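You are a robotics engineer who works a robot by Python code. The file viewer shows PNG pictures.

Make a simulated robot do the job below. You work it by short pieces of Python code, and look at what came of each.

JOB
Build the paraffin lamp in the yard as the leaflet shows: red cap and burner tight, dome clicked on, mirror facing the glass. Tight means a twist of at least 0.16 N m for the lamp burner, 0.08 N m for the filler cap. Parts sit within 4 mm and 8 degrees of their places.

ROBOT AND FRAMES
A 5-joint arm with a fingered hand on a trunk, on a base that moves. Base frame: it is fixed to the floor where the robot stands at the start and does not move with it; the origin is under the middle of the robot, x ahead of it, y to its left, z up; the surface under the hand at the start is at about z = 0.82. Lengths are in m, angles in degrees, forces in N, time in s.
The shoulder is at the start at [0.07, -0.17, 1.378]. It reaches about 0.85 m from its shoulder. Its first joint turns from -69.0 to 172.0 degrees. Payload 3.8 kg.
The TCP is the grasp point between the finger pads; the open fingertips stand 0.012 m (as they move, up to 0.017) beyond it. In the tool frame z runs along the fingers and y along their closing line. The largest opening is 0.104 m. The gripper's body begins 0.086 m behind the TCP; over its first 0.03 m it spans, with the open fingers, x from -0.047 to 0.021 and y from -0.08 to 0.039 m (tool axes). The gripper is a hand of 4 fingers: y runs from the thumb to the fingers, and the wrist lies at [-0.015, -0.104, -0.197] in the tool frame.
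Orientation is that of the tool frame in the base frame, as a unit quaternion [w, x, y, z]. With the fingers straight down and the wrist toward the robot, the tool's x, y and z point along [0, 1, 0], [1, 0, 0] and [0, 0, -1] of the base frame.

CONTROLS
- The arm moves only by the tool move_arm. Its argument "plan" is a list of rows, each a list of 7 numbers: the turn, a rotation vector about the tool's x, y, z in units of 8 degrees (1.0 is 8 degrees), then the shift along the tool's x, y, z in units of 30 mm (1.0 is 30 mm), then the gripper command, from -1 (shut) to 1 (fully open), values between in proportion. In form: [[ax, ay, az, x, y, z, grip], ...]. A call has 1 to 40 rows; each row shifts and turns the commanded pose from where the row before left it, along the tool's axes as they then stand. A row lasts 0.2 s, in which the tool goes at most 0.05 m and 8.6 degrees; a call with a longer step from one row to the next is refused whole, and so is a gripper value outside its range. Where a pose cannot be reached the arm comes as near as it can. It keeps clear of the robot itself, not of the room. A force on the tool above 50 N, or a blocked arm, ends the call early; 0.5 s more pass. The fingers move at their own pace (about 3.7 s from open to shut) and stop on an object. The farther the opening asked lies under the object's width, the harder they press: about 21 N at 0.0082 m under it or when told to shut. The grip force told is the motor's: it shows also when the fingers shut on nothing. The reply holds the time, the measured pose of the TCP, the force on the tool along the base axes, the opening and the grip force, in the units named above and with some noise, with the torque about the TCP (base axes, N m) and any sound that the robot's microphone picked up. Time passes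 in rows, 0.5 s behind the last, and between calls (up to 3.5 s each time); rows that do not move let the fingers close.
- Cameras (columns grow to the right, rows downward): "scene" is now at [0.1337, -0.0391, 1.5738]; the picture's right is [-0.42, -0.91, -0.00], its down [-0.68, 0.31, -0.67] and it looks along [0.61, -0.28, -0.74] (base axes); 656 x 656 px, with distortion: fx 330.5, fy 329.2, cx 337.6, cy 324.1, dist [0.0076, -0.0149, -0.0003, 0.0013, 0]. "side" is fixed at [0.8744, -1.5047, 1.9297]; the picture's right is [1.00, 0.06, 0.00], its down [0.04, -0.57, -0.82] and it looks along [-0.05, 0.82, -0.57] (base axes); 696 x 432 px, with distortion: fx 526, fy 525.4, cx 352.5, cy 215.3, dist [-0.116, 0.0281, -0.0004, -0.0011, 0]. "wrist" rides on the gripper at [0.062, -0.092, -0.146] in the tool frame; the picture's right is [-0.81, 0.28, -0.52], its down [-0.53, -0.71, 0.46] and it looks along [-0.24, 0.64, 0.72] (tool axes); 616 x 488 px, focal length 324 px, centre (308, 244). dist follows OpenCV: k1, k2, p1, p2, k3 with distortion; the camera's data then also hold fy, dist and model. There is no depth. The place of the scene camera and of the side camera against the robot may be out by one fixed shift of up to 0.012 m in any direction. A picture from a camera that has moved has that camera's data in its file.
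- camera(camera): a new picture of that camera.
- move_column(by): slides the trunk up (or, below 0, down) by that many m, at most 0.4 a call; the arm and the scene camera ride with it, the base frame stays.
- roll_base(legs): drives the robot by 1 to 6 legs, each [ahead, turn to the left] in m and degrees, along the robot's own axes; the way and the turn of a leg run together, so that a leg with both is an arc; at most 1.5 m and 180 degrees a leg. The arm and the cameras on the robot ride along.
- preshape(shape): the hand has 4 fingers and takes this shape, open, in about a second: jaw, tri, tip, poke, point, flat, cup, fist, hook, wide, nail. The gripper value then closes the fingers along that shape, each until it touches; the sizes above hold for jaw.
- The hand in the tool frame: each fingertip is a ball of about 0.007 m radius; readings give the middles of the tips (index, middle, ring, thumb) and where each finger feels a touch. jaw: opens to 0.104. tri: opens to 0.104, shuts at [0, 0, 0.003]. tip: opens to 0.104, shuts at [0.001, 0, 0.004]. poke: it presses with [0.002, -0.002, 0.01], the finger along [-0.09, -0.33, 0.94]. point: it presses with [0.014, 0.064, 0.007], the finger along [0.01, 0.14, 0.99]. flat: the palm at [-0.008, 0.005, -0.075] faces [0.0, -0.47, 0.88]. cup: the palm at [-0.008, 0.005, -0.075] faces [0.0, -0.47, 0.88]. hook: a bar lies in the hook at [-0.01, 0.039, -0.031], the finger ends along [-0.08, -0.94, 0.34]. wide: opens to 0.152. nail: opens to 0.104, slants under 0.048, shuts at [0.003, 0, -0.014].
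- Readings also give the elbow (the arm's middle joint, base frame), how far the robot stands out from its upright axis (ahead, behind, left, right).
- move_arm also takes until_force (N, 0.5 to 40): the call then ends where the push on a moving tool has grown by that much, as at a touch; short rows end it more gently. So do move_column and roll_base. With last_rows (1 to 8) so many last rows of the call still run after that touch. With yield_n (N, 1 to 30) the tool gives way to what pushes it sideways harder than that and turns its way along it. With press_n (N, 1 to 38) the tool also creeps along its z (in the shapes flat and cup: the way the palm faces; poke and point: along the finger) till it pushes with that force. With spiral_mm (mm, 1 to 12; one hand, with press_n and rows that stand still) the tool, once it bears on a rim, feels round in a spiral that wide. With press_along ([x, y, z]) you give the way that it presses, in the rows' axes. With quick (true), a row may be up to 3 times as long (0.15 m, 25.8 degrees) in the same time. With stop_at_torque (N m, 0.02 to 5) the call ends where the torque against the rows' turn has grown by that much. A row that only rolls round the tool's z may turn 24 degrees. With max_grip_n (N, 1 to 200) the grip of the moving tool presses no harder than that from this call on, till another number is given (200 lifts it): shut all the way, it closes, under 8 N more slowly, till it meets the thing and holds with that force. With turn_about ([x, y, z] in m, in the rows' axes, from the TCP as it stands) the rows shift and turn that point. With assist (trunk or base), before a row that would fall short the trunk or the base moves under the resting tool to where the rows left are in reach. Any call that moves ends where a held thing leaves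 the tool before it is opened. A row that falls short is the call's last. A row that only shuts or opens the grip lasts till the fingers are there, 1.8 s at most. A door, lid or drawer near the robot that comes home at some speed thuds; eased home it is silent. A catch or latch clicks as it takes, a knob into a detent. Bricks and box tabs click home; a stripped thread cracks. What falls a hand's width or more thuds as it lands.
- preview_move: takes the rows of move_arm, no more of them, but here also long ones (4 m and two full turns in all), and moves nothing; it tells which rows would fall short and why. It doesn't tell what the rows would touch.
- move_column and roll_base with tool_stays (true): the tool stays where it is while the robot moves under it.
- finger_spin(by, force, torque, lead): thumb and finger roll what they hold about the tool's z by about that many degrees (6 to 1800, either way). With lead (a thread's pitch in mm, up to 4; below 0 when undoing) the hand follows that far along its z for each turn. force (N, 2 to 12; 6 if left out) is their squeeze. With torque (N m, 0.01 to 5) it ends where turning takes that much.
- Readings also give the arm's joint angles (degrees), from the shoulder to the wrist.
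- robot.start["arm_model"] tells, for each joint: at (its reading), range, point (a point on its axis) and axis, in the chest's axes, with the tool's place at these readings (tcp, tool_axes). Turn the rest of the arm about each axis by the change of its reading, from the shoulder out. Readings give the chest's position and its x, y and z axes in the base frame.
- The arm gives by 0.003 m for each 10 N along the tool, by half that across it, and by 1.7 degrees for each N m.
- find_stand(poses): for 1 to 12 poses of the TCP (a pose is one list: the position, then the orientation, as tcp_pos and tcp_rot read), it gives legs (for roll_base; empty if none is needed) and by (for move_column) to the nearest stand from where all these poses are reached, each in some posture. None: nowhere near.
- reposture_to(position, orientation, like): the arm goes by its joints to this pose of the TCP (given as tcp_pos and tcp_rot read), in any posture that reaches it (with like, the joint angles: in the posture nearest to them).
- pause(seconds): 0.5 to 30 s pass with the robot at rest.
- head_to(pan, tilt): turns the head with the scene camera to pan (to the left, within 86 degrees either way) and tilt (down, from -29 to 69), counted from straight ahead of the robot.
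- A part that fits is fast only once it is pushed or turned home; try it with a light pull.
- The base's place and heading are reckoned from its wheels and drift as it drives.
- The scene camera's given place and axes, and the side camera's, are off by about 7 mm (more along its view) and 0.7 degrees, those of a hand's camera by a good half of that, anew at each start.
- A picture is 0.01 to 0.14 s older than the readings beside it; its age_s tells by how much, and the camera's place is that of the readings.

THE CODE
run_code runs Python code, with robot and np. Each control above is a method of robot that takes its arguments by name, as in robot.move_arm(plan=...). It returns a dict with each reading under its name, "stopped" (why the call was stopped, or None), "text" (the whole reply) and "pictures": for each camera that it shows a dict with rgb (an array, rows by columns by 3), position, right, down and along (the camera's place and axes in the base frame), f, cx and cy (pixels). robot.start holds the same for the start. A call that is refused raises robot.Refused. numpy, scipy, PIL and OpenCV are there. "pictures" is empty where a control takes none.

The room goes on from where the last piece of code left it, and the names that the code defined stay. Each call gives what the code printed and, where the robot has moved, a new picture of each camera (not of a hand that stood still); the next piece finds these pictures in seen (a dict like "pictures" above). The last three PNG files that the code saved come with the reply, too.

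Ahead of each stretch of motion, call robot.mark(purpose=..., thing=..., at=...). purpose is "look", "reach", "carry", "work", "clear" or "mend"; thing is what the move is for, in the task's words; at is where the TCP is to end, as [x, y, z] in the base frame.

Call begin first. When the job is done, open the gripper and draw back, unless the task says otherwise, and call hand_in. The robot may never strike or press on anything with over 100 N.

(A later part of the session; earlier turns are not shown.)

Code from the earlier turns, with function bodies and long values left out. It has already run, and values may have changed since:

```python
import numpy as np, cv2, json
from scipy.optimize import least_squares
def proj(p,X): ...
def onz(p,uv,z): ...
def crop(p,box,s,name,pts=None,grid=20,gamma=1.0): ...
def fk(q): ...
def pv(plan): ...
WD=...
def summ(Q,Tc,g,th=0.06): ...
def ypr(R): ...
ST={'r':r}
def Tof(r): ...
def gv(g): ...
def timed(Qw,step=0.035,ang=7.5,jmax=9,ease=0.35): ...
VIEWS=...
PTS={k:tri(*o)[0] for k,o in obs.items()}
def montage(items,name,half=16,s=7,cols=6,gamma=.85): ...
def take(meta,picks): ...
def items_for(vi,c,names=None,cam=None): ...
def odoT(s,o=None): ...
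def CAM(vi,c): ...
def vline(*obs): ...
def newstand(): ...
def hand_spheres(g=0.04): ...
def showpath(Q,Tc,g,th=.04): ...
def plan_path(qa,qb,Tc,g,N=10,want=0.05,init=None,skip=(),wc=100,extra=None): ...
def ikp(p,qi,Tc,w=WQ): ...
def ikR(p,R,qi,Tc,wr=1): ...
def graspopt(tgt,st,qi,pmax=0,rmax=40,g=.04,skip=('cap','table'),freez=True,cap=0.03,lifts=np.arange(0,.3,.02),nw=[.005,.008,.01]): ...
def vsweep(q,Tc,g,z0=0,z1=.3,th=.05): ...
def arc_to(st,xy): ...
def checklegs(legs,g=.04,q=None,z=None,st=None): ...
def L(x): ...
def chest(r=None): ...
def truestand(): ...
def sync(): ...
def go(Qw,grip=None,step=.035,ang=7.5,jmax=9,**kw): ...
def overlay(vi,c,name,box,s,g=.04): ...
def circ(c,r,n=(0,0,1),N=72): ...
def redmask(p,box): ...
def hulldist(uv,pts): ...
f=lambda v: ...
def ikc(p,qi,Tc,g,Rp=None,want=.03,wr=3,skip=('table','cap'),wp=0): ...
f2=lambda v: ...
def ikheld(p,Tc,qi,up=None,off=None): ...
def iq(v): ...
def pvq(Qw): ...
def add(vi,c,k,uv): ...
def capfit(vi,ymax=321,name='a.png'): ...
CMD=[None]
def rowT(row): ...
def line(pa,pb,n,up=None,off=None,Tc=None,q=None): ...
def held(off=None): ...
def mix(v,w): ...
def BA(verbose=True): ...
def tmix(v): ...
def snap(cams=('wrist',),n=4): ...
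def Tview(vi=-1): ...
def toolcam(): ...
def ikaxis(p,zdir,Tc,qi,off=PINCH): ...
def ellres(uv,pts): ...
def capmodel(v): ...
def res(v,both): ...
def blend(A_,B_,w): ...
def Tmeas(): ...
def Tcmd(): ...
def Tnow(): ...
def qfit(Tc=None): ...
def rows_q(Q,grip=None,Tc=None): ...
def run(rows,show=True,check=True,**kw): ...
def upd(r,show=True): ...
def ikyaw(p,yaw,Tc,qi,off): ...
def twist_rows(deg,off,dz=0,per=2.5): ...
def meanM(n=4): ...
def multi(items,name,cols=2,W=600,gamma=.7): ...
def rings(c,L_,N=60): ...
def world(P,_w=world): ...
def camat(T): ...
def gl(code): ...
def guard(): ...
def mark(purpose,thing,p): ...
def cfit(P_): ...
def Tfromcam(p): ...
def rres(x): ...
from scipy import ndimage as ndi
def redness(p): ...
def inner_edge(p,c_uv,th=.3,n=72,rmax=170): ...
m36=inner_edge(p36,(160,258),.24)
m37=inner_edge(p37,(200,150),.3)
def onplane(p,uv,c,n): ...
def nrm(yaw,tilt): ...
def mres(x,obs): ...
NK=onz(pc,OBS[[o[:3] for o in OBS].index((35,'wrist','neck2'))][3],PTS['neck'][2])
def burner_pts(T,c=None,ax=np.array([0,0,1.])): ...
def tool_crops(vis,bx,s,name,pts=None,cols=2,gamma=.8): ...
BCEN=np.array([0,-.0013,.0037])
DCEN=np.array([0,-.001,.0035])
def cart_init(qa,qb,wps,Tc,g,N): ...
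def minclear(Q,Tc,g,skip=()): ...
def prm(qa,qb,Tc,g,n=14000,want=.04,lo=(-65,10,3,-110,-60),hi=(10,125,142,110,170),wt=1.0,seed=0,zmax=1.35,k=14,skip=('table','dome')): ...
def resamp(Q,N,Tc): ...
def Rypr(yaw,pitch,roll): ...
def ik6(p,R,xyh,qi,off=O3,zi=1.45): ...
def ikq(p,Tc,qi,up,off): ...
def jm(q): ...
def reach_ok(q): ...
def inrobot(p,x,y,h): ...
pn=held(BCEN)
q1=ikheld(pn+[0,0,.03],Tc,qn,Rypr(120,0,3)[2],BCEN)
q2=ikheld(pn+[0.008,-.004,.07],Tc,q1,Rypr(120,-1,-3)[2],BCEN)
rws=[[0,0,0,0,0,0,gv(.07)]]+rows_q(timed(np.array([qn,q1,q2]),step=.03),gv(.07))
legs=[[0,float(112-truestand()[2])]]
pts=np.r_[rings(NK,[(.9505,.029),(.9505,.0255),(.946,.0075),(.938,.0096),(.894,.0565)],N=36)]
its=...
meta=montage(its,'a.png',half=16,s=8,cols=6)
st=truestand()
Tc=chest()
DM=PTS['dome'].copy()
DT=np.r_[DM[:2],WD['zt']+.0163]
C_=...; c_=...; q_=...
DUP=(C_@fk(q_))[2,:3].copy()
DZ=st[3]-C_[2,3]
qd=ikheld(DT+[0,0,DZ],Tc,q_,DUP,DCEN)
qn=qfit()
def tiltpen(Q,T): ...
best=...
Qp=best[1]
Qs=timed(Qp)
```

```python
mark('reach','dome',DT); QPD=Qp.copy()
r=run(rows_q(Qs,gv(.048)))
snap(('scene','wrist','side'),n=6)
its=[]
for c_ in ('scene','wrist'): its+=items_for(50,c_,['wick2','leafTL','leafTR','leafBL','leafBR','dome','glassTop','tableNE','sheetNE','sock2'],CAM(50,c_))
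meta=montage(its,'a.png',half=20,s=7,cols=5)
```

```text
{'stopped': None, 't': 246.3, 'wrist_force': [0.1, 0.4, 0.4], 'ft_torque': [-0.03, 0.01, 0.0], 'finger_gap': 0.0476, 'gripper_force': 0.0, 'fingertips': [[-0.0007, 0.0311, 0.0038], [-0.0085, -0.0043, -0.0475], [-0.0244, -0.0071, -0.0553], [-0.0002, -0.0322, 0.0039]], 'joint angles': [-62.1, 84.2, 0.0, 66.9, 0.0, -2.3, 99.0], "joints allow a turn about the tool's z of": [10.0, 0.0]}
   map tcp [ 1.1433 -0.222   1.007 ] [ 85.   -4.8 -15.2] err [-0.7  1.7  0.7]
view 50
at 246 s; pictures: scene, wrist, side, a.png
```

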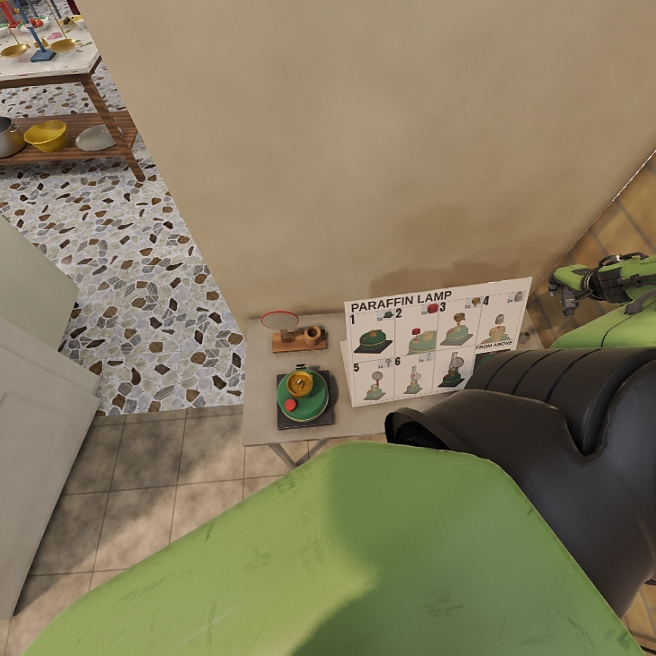

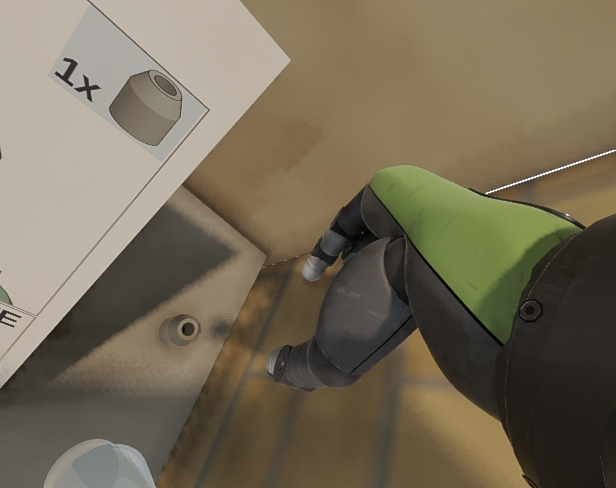

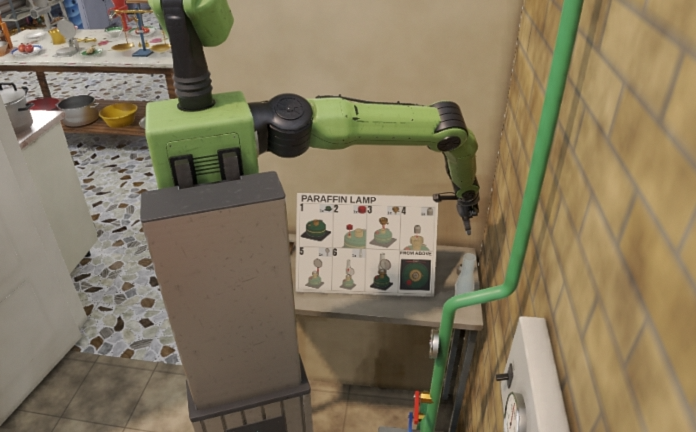

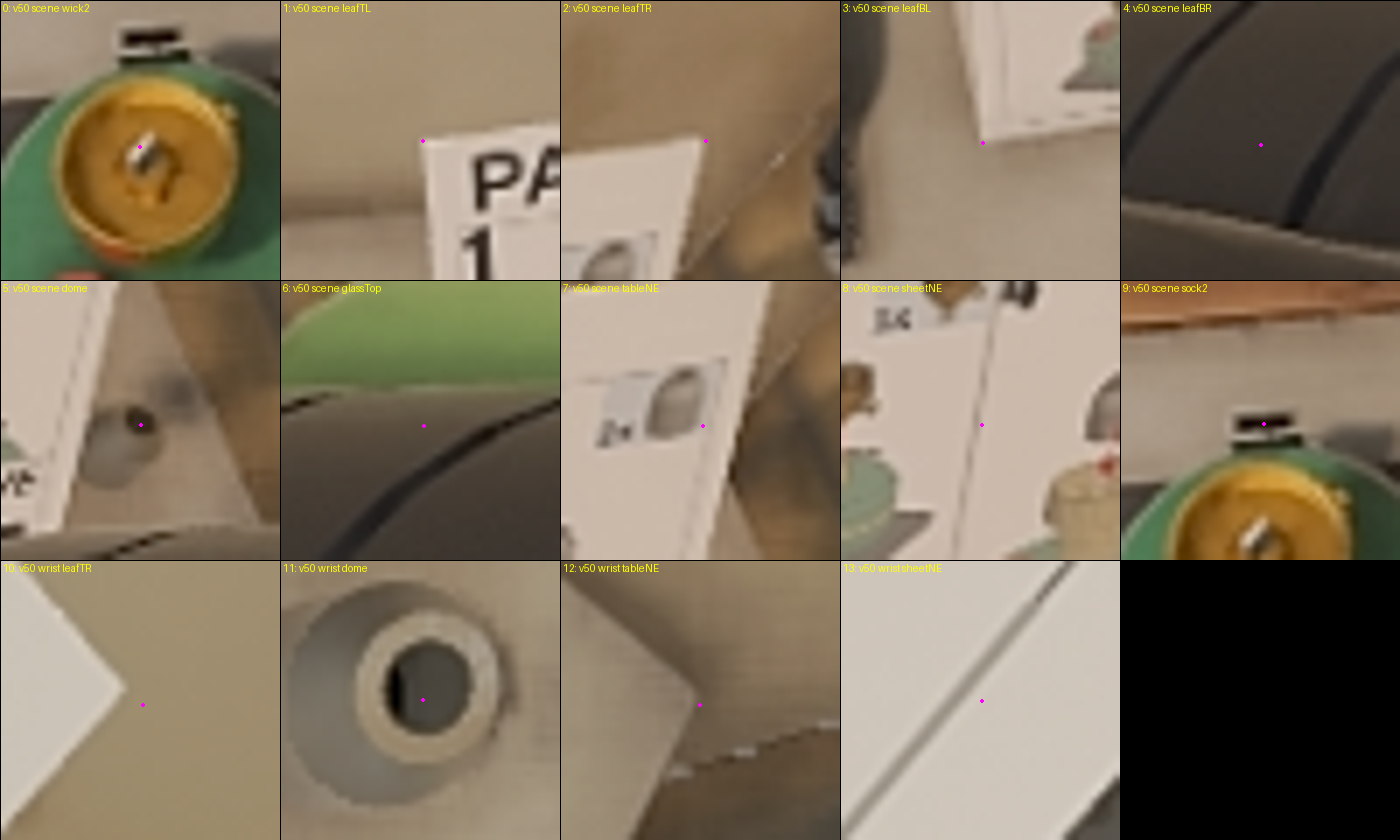

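```python
take(meta,{0:(141,144),1:(421,142),2:(706,138),3:(982,145),5:(140,421),10:(127,688),11:(428,687),12:(702,693)})
BA(['dome','glassTop','leafTR','leafBR']); sync(); st=truestand(); print(st); Tc=chest()
pc=CAM(50,'wrist'); Tv=Tfromcam(pc); print('tool',Tv[:3,3],ypr(Tv),'pinch',Tv[:3,3]+Tv[:3,:3]@DCEN,held(DCEN))
GL=PTS['glassTop'].copy()
crop(pc,(30,408,190,488),8,'a.png',proj(pc,rings(GL,[(GL[2],.018),(.865,.029),(.818,.024)],N=48)),gamma=1.6)
def sph_outline(p,T,g,idx=None):
    Hs=hand_spheres(g); Hs=Hs if idx is None else Hs[idx]
    return np.concatenate([circ(T[:3,:3]@h[:3]+T[:3,3],h[3],T[:3,:3]@h[:3]+T[:3,3]-p['position'],24) for h in Hs])
T4=odoT(VIEWS[4]['stand'])@Tof(VIEWS[4]['r']); T00=Tof(VIEWS[0]['r']); T3=Tof(VIEWS[3]['r'])
ix_=[0,1,2,19,20,23]
def hc(T): return T[:3,3]+T[:3,:3]@[0,-.06,-.12]
multi([(50,'scene',hc(Tv),70,sph_outline(CAM(50,'scene'),Tv,.048,ix_)),(4,'scene',hc(T4),100,sph_outline(CAM(4,'scene'),T4,.104,ix_)),(0,'side',hc(T00),50,sph_outline(CAM(0,'side'),T00,.104,ix_)),(3,'scene',hc(T3),100,sph_outline(CAM(3,'scene'),T3,.104,ix_))],'b.png',W=750)
```

```text
wrist [ 3.8 -1.3 -6.6] [ 0.3  -0.03  0.26] +- [0.5 0.5 0.6] [0.06 0.06 0.06]
odo 4 [-18.5   0.7] 1.3 +- [1.4 1.  1.5]
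dome [ 1.1447 -0.2248  0.8525] [1.2 0.9 1.2]
glassTop [ 1.1383 -0.3455  0.9844] [1.4 0.9 1. ]
leafTR [ 1.049  -0.192   1.0857] [1.1 0.9 0.7]
leafBR [ 1.0525 -0.3433  0.8245] [1.4 1.  1.3]
cost 130.8 rms 0.41 []
[  0.5576  -0.6926 111.6542   1.4778]
tool [ 1.1434 -0.2233  1.0073] [ 84.9  -4.8 -15.1] pinch [ 1.1442 -0.2247  1.0041] [ 1.1441 -0.2244  1.0037]
at 246 s; pictures: a.png, b.png
```

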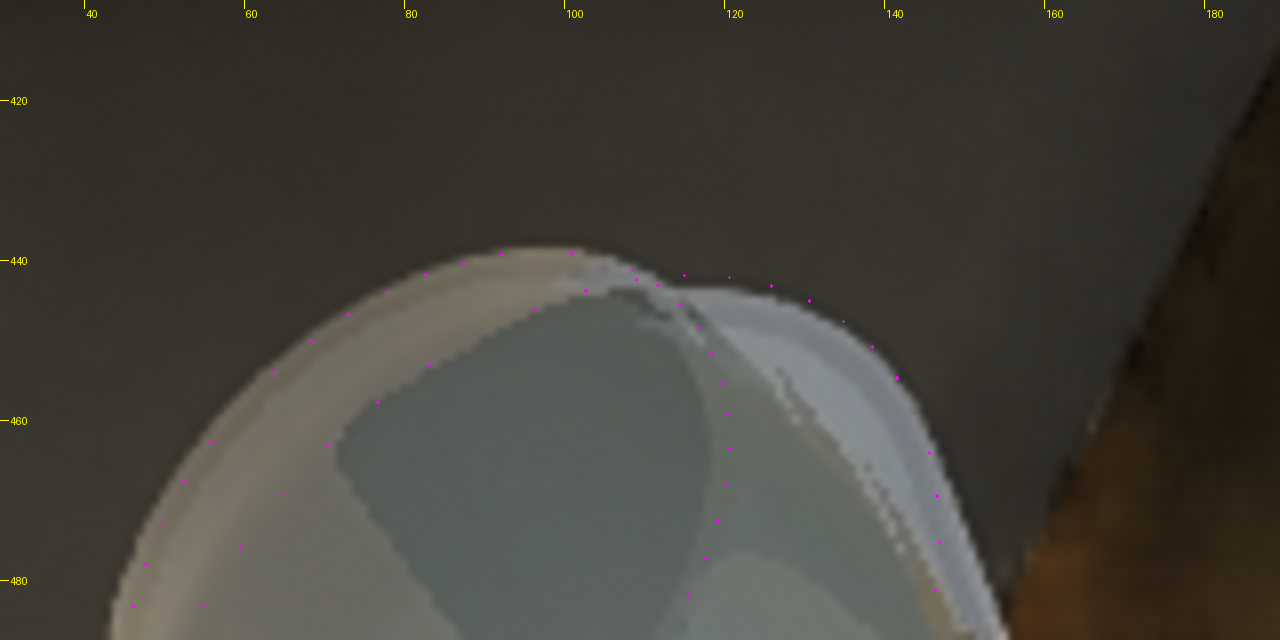

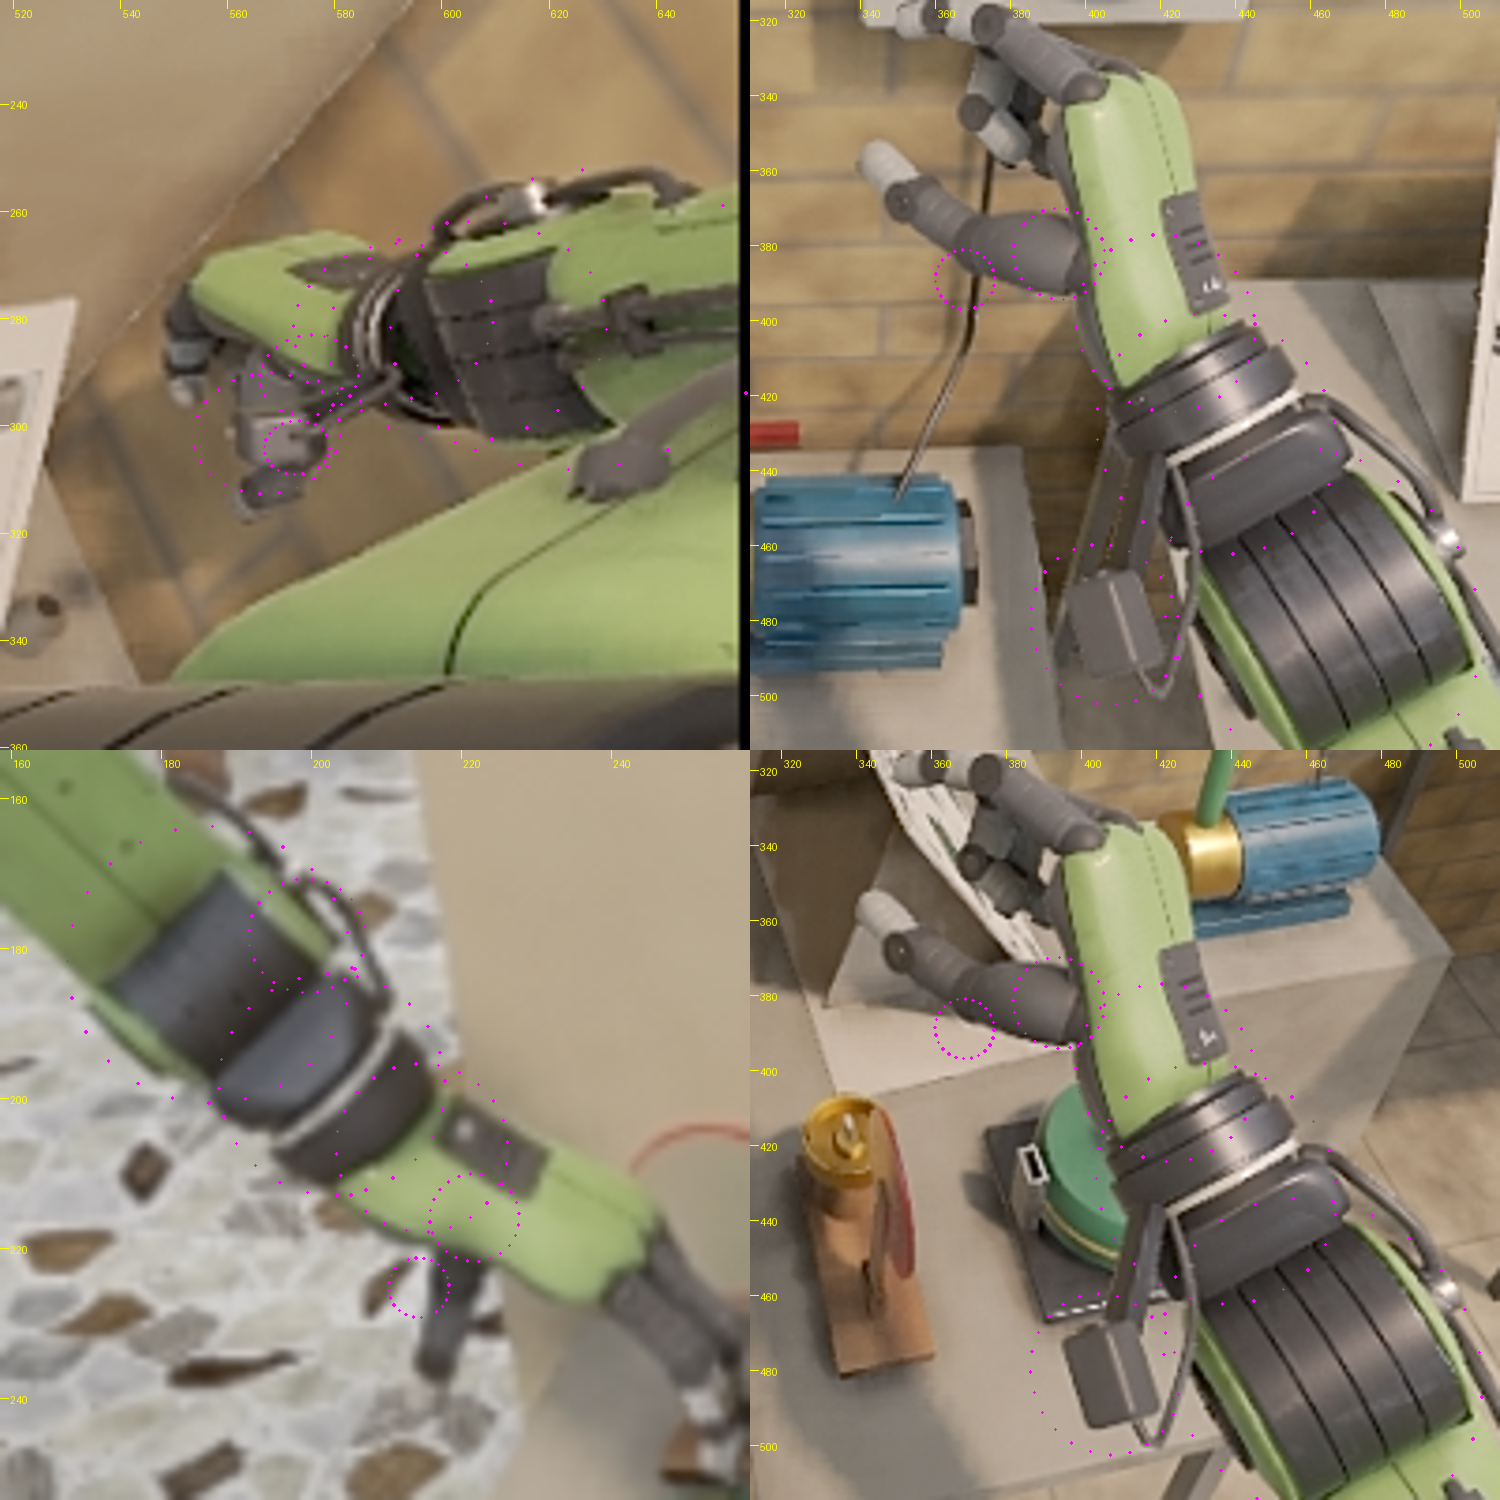

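```python
HELD=[(-0.015,-0.086,-0.173,.041),(0.035,-0.085,-0.157,.01)]
print(vsweep(qfit(),Tc,.048,-.17,0)); HELD=[]
mark('reach','dome',DT+[0,0,.0035])
r=upd(robot.move_column(by=-.167)); CMD[0]=None
snap(('scene','wrist','side'),n=6); print(held(DCEN))
DM=PTS['dome'].copy()
dp=rings(DM,[(DM[2],.006),(DM[2],.0096),(DM[2]-.0105,.0146),(DM[2]-.032,.0146)],N=24)
multi([(51,'wrist',DM-[0,0,.015],60,dp),(8,'wrist',DM-[0,0,.015],60,dp),(50,'wrist',DM-[0,0,.015],25,dp),(51,'scene',GL,50,None)],'a.png',W=700)
```

```text
{'leaf': (0.021, 0, 23), 'ewall': (0.044, 0, 17), 'glass': (0.012, 0, 24), 'dome': (0.01, 0, 22), 'table': (0.005, 0, 8)}
{'stopped': None, 't': 248.7, 'wrist_force': [-0.1, 0.0, -0.7], 'ft_torque': [0.04, -0.02, -0.01], 'finger_gap': 0.0476, 'gripper_force': 0.1, 'fingertips': [[-0.0007, 0.0311, 0.0038], [-0.0085, -0.0043, -0.0475], [-0.0244, -0.0071, -0.0553], [-0.0002, -0.0322, 0.0039]], 'joint angles': [-62.2, 84.4, 0.0, 66.8, 0.0, -2.3, 99.1]}
view 51
[ 1.1456 -0.2236  0.8364]
at 249 s; pictures: scene, wrist, side, a.png
```

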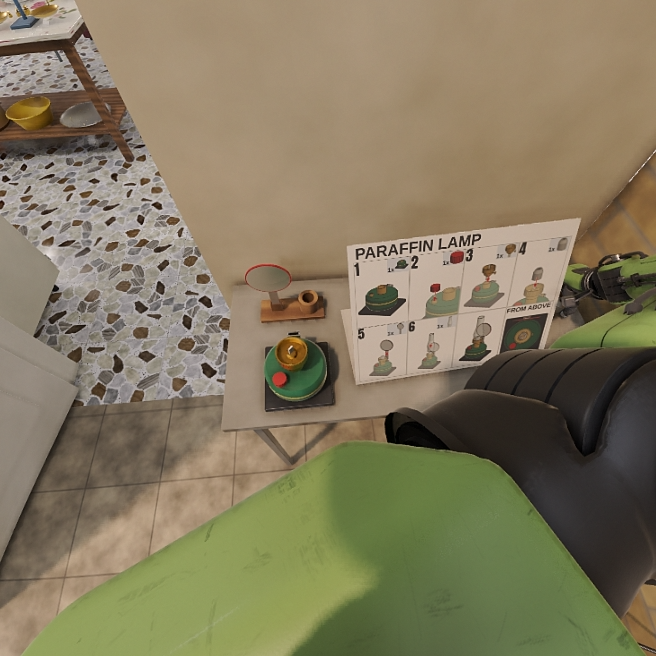

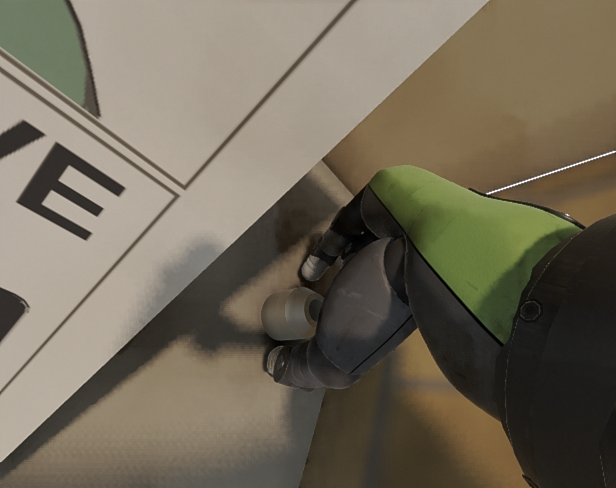

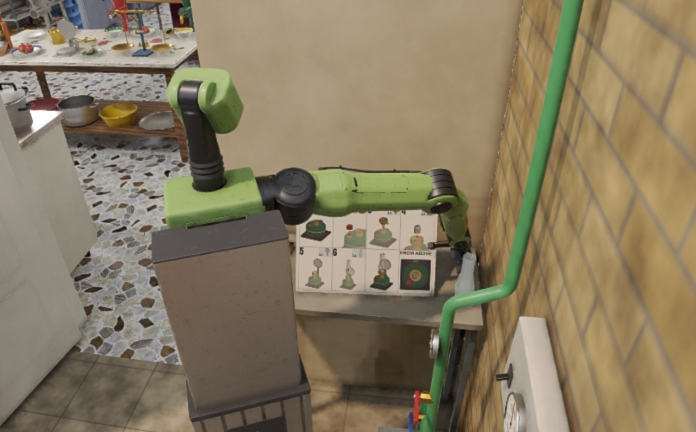

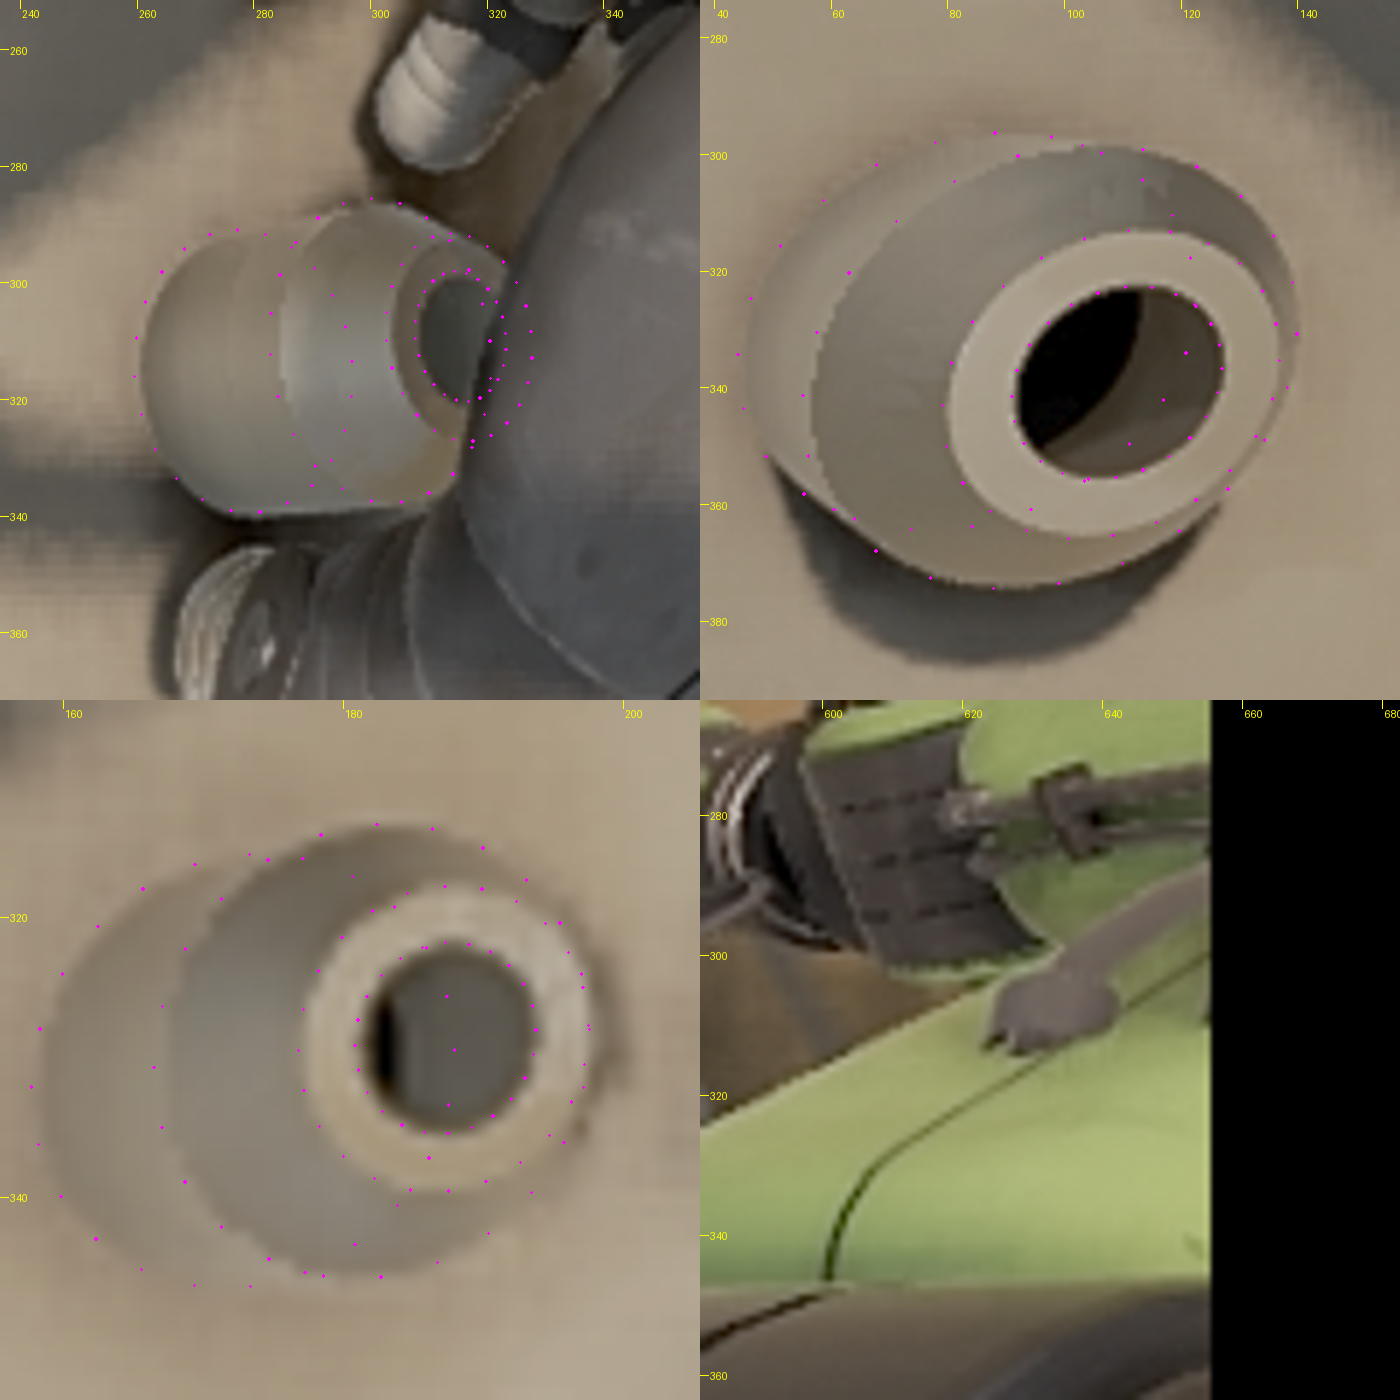

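```python
pc=CAM(51,'wrist'); Tv=Tfromcam(pc); dm=onz(pc,proj(pc,DM)[0]+[.5,.5],DM[2]-.0005)
cur=Tv[:3,3]+Tv[:3,:3]@DCEN; d_=np.r_[dm[:2],dm[2]-.016]-cur; dt=Tv[:3,:3].T@d_; print(dm,cur,d_,dt)
assert np.linalg.norm(d_)<.004
mark('reach','dome',DT+[0,0,.0035])
r=run([[0,0,0,*map(float,dt/.03),gv(.038)],[0,0,0,0,0,0,-1]],max_grip_n=10)
snap(('wrist',),n=6)
tool_crops([51,52],(245,255,345,375),7,'a.png')
```

```text
[ 1.1455 -0.2246  0.852 ] [ 1.1456 -0.2236  0.8364] [-0.     -0.0009 -0.0004] [ 0.0001 -0.0009  0.0005]
{'stopped': None, 't': 251.2, 'wrist_force': [1.0, 0.2, 0.2], 'ft_torque': [0.02, 0.02, -0.03], 'finger_gap': 0.0261, 'gripper_force': 9.9, 'fingertips': [[-0.0001, 0.0178, 0.0032], [-0.0077, -0.0027, -0.0556], [-0.0249, -0.0058, -0.0646], [0.0006, -0.0205, 0.0021]], 'touch': [[-0.0001, 0.0143, 0.0037], None, None, [0.0001, -0.0135, 0.0021]], 'joint angles': [-62.1, 84.2, 0.0, 66.9, 0.0, -2.4, 98.9], "joints allow a turn about the tool's z of": [10.0, 0.0]}
   map tcp [ 1.1434 -0.224   0.8388] [ 84.9  -4.7 -15.1] err [-1.3 -0.8 -0.5]
view 52
at 251 s; pictures: scene, wrist, side, a.png
```

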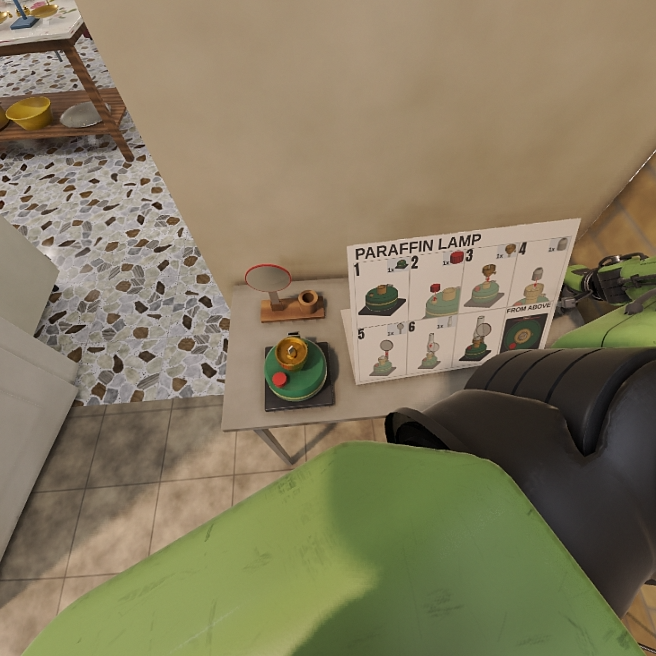

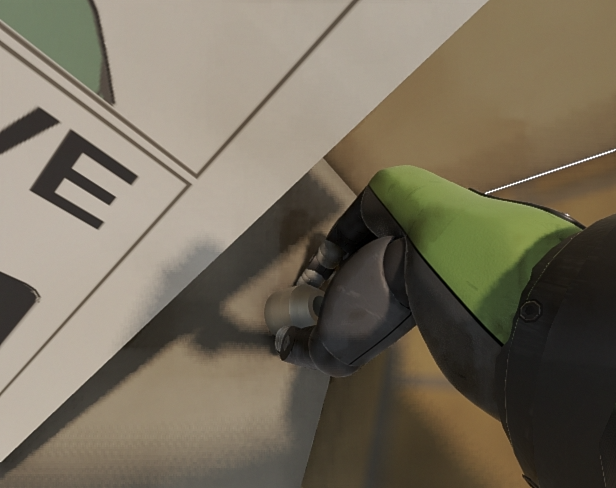

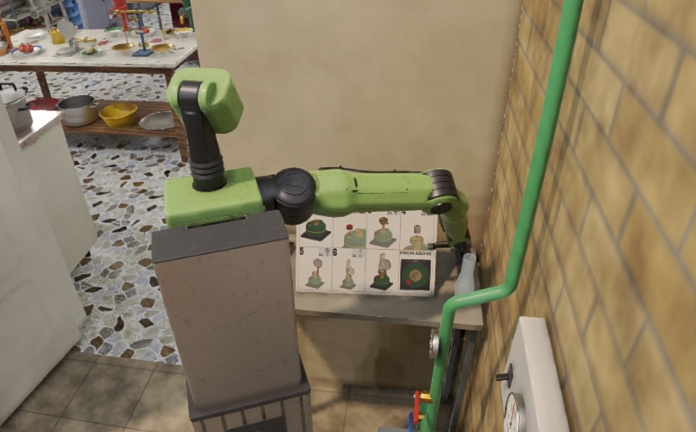

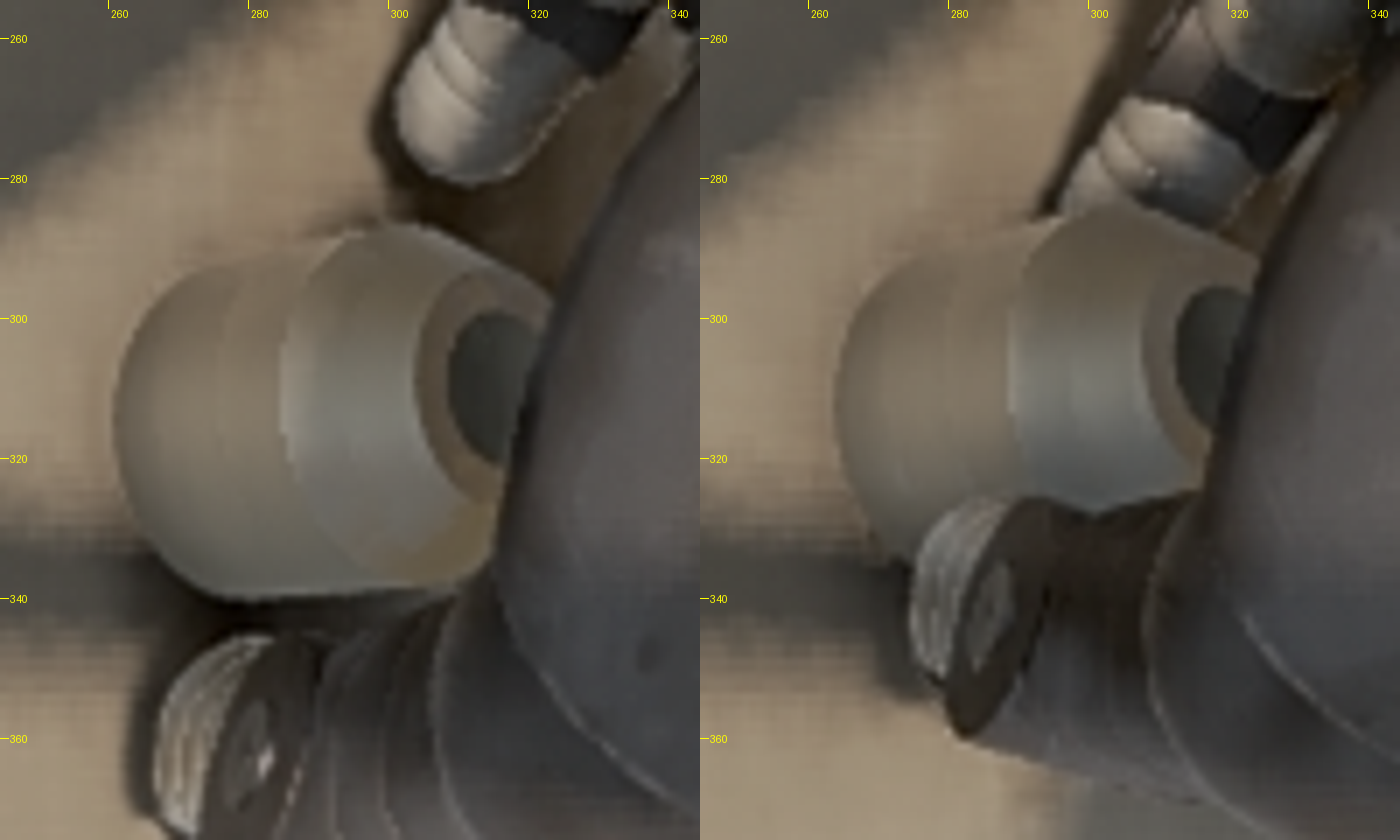

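```python
mark('carry','dome',np.r_[NK[:2],.96])
r=upd(robot.move_column(by=.173)); CMD[0]=None
snap(('scene','wrist'),n=8); print(held(DCEN),ST['r']['trunk travel left (down, up)'],truestand())
WD['dome']=None; HELD=[(0,0,.003,.022)]
tool_crops([52,53],(245,255,345,375),7,'a.png',gamma=.7)
pc=CAM(53,'wrist'); crop(pc,(30,408,190,488),8,'b.png',proj(pc,rings(GL,[(GL[2],.018),(.865,.029),(.818,.024)],N=48)),gamma=1.6)
```

```text
{'stopped': None, 't': 253.8, 'wrist_force': [0.2, -0.6, -0.2], 'ft_torque': [0.01, -0.01, -0.02], 'finger_gap': 0.0261, 'gripper_force': 9.7, 'fingertips': [[-0.0001, 0.0178, 0.0032], [-0.0079, -0.0032, -0.0592], [-0.0246, -0.0048, -0.0651], [0.0006, -0.0205, 0.0021]], 'touch': [[0.0003, 0.0137, 0.0039], None, None, [-0.0004, -0.0141, 0.0025]], 'joint angles': [-62.1, 84.1, 0.0, 67.0, 0.0, -2.5, 98.9]}
view 53
[ 1.1454 -0.225   1.0073] [-0.937, 0.003] [  0.5579  -0.6916 111.6629   1.4824]
at 254 s; pictures: scene, wrist, side, a.png, b.png
```

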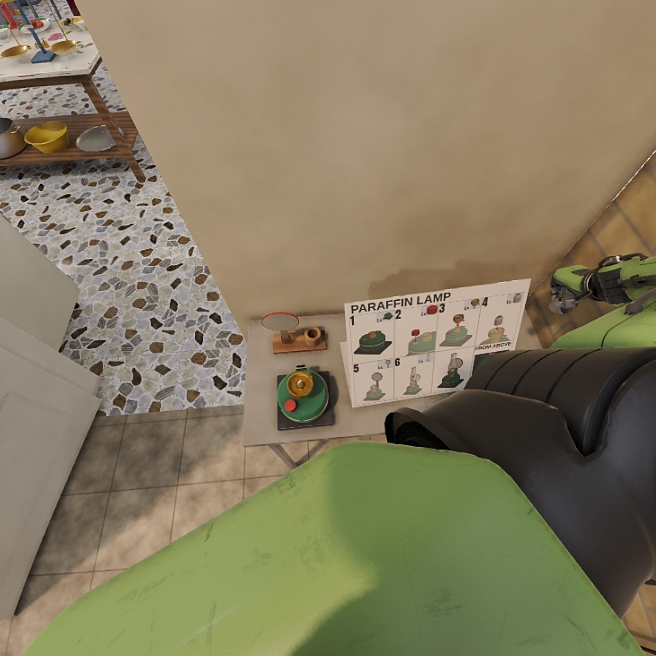

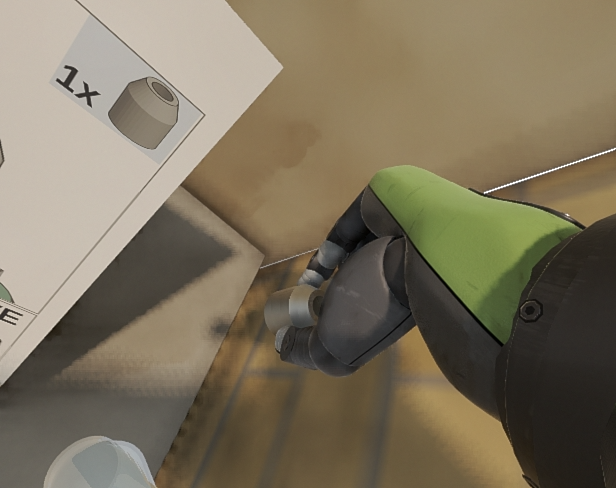

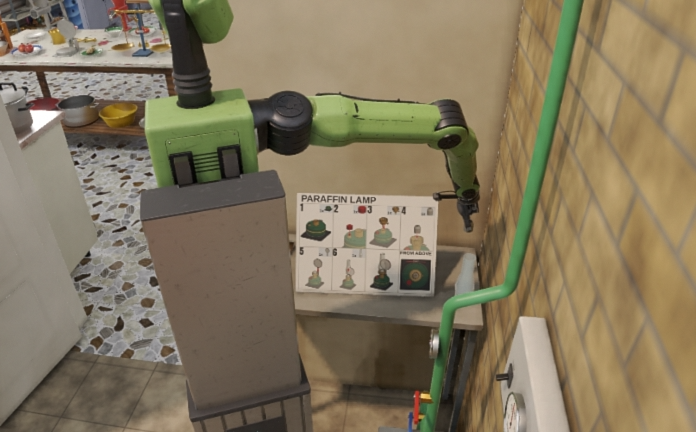

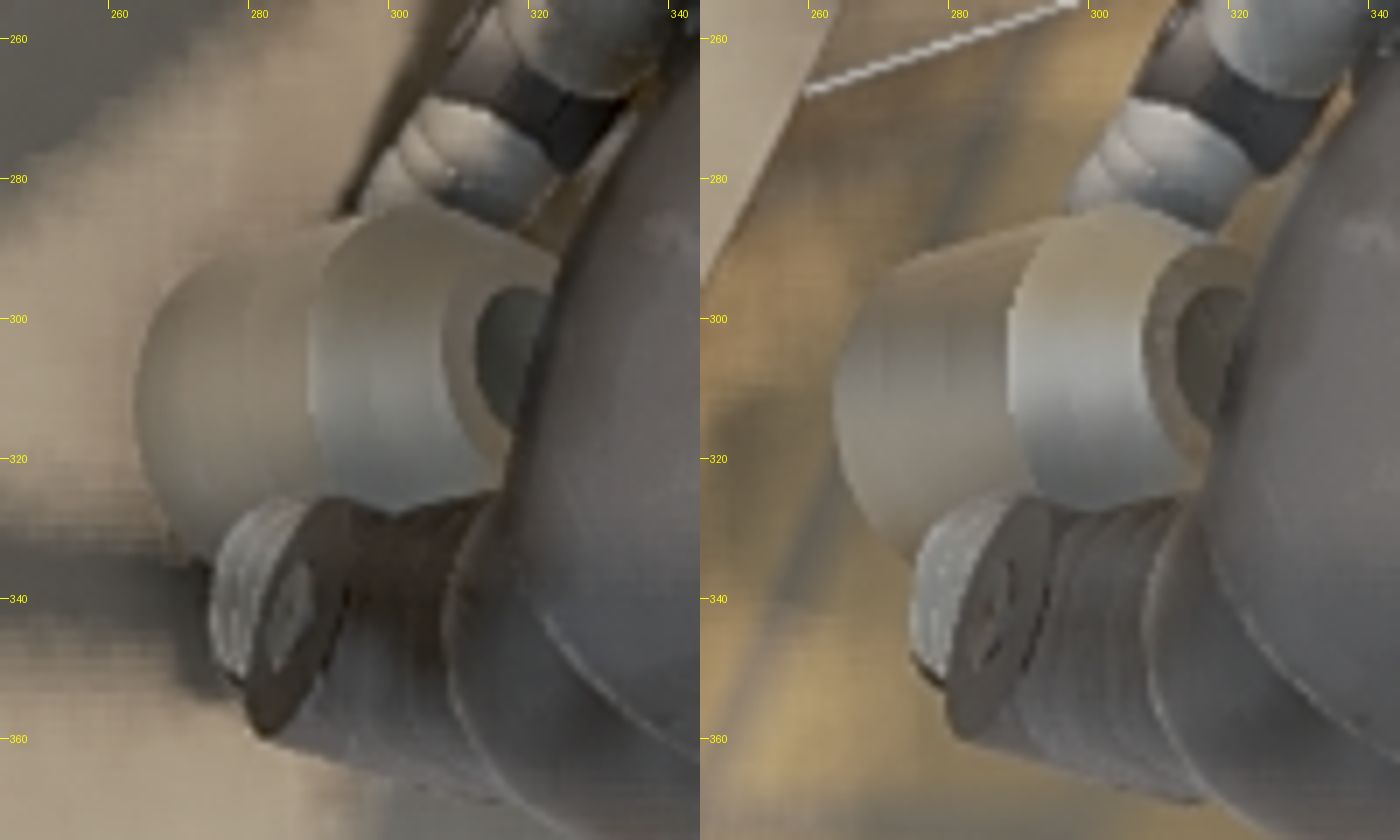

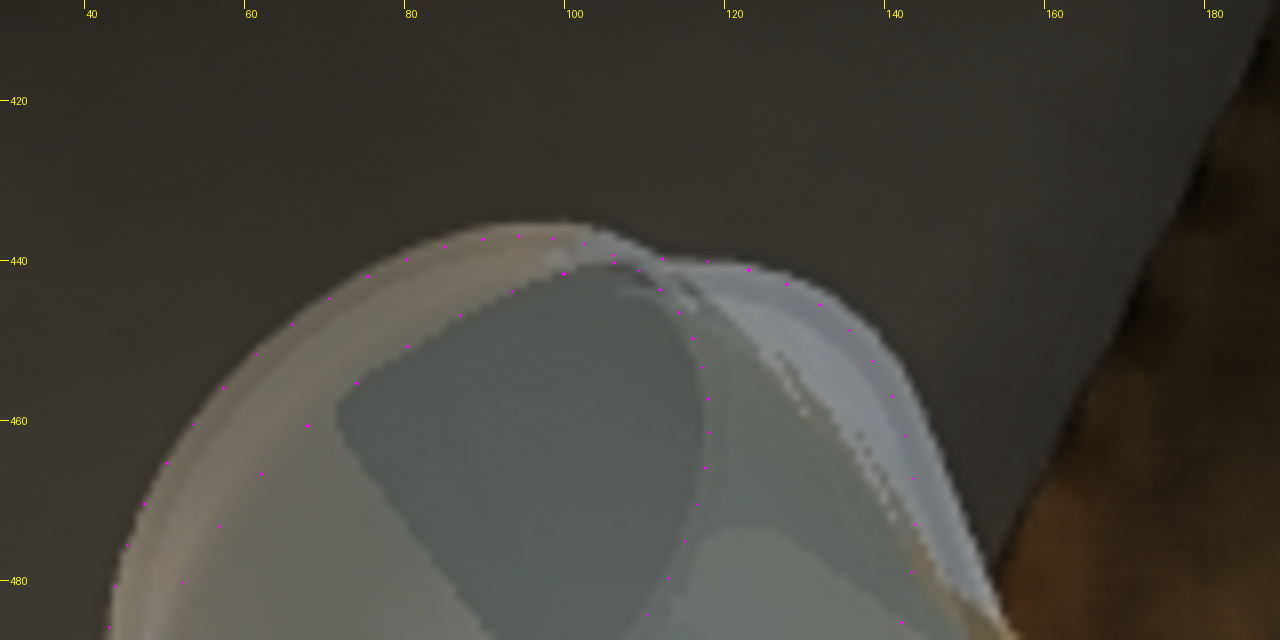

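```python
def find_edges(img,uv,nv,w=2.5,sig=.6):
    a=ndi.gaussian_filter(np.asarray(img).astype(float),(sig,sig,0)); t=np.arange(-w,w+.01,.1); out=[]
    for u,n_ in zip(uv,nv):
        P_=u+t[:,None]*n_; v=np.array([ndi.map_coordinates(a[...,k],[P_[:,1],P_[:,0]],order=3,prefilter=False) for k in range(3)])
        g=np.linalg.norm(np.gradient(v,axis=1),axis=0)*10; i=g.argmax(); out.append((t[i],g[i] if 0<i<len(t)-1 else 0))
    return np.array(out)
def ring3(c,ax,h,r,ang):
    ax=ax/np.linalg.norm(ax); a=np.cross([0,1,0],ax); a/=np.linalg.norm(a); b=np.cross(ax,a)
    return c+ax*h+r*(np.cos(ang)[:,None]*a+np.sin(ang)[:,None]*b)
def edgefit(p,img,model,x0,sig0,vis,iters=3,w=2.5,gmin=2):
    ang=np.linspace(0,2*np.pi,60,endpoint=False); x=np.array(x0,float)
    def pr(x,da=0): return np.concatenate([proj(p,ring3(*m,ang+da)) for m in model(x)])
    for it in range(iters):
        uv=pr(x); tg_=pr(x,.01)-uv; nv=np.c_[tg_[:,1],-tg_[:,0]]/np.linalg.norm(tg_,axis=1)[:,None]
        ok=np.array([vis(i//60,u) for i,u in enumerate(uv)]); E=np.zeros((len(uv),2)); E[ok]=find_edges(img,uv[ok],nv[ok],w if it==0 else 1.5); ok&=E[:,1]>gmin
        tgt=uv+nv*E[:,:1]
        s=least_squares(lambda y:np.r_[(((pr(y)-tgt)*nv).sum(1))[ok]/.3,(y-x0)/sig0],x,x_scale=sig0,loss='soft_l1'); x=s.x
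    return x,np.sqrt(np.diag(np.linalg.inv(s.jac.T@s.jac))),tgt[ok],np.median(np.abs(s.fun[:ok.sum()]))*.3
def dome_model(x):
    ax=np.array([x[3],x[4],-np.sqrt(1-x[3]**2-x[4]**2)]); c=x[:3]
    return [(c,ax,0,x[5]),(c,ax,x[6],x[5]),(c,ax,x[7],x[8]),(c,ax,x[7],x[9])]
tcam=toolcam(); Tv=Tfromcam(CAM(51,'wrist')); c0=Tv[:3,:3].T@(dm-[0,0,.032]-Tv[:3,3]); u0=Tv[2,:3]
v51=lambda k,u:(u[0]<276 if k==0 else u[0]<298 if k==1 else u[0]<317)
x51,sg,tp,m_=edgefit(tcam,VIEWS[51]['wrist']['rgb'],dome_model,np.r_[c0,u0[:2],.0142,.022,.032,.0093,.0058],np.r_[.0015,.0015,.0015,.003,.003,.0002,.001,.001,.0005,.0005],v51); print(x51,sg,m_)
v53=lambda k,u:((u[0]<276 and u[1]<334) if k==0 else (u[0]<300 and u[1]<324) if k==1 else (u[0]<319 and u[1]<322))
def fit_dome(vi,xi):
    return edgefit(toolcam(),VIEWS[vi]['wrist']['rgb'],dome_model,xi,np.r_[.0012,.0012,.0007,.05,.05,[1e-5]*5],v53)
x53,sg,tp,m_=fit_dome(53,x51+np.r_[-.0003,.0015,-.0006,np.zeros(7)]); print(x53,sg,m_)
crop(VIEWS[53]['wrist'],(245,255,345,375),7,'a.png',tp,gamma=.7)
DB=x53[:3]; DU=dome_model(x53)[0][1]; print('axis point at pinch height',DB+DU*((.003-DB[2])/DU[2]),(.003-DB[2])/DU[2])
```

```text
[ 0.0042 -0.0011  0.0189 -0.2605 -0.0813  0.0144  0.0219  0.032   0.0095  0.0061] [0.0004 0.0007 0.0012 0.0033 0.0031 0.0001 0.0002 0.0003 0.0001 0.0001] 0.0913329266156141
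[ 0.0034  0.0006  0.0182 -0.2692 -0.0472  0.0144  0.0219  0.032   0.0095  0.006 ] [0.0001 0.0003 0.0005 0.0041 0.004  0.     0.     0.     0.     0.    ] 0.09197498449305054
axis point at pinch height [-0.0008 -0.0002  0.003 ] 0.015807382380602163
at 254 s; pictures: a.png
```

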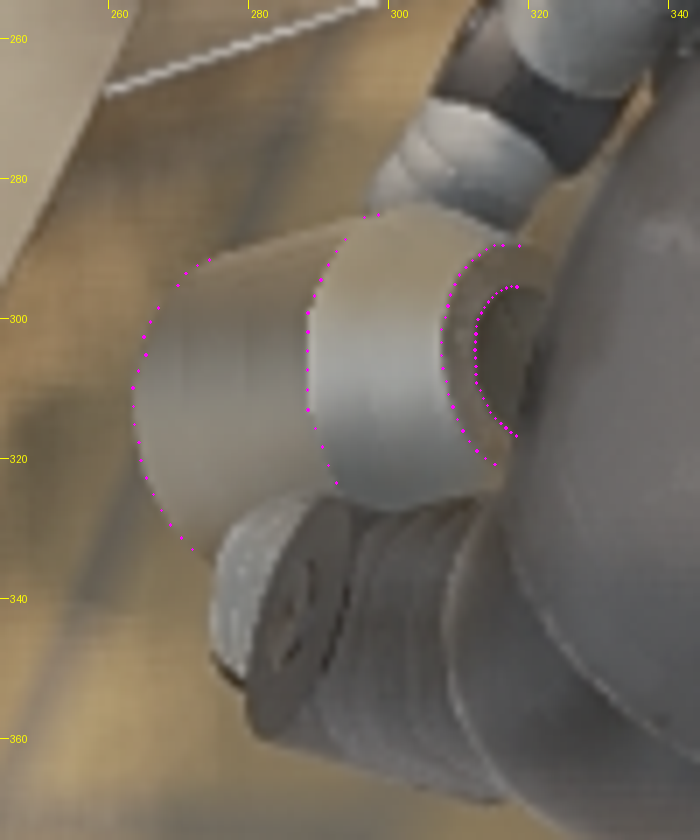

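```python
guard()
p49=CAM(49,'wrist'); p48=CAM(48,'wrist')
crop(p49,(120,125,170,175),16,'a.png',grid=10)
zpl=.829
se=onz(p49,(60.5,313),zpl); ne=onz(p49,(184.5,226.5),zpl); sw=onz(p48,(107,306),zpl); se2=onz(p48,(153,467),zpl)
print(se,ne,sw,se2,np.degrees(np.arctan2(*(ne-se)[[1,0]])),np.degrees(np.arctan2(*(se2-sw)[[1,0]]))+90,np.degrees(np.arctan2(*(PTS['sock2']-PTS['wick2'])[[1,0]])))
p36=CAM(36,'wrist');p37=CAM(37,'wrist');p39=CAM(39,'wrist');p40=CAM(40,'wrist')
m39=inner_edge(p39,(128,297),.26); m39=m39[(m39[:,1]<315)]; m49=inner_edge(p49,(204,40),.22,rmax=60); m49=m49[m49[:,1]>2]
m40=inner_edge(p40,(115,347),.26,rmax=100); m40=m40[m40[:,1]<348]
sm=least_squares(mres,[.479,-.148,.955,87,0,.044],args=([(p36,m36),(p37,m37),(p39,m39),(p40,m40),(p49,m49)],),x_scale=[.001]*3+[1,1,.001],loss='soft_l1',f_scale=.3)
print(sm.x,np.median(np.abs(sm.fun))); MC=sm.x[:3];MN=nrm(*sm.x[3:5])
crop(p49,(130,0,260,150),7,'b.png',proj(p49,circ(MC,sm.x[5],MN,40)))
multi([(39,'wrist',MC,140,circ(MC,sm.x[5],MN,40)),(40,'wrist',MC,110,circ(MC,sm.x[5],MN,40)),(2,'wrist',MC-[0,0,.04],110,circ(MC,sm.x[5],MN,40)),(0,'side',MC-[0,0,.04],35,circ(MC,sm.x[5],MN,40))],'c.png',W=700)
```

```text
[ 0.58  -0.385  0.829] [ 0.5885 -0.2436  0.829 ] [ 0.4394 -0.3789  0.829 ] [ 0.5801 -0.3847  0.829 ] 86.56195773708569 87.61559561218505 87.52097837331182
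[ 0.4794 -0.1485  0.9558 86.5544  1.0502  0.0441] 0.27839264003624853
at 254 s; pictures: a.png, b.png, c.png
```

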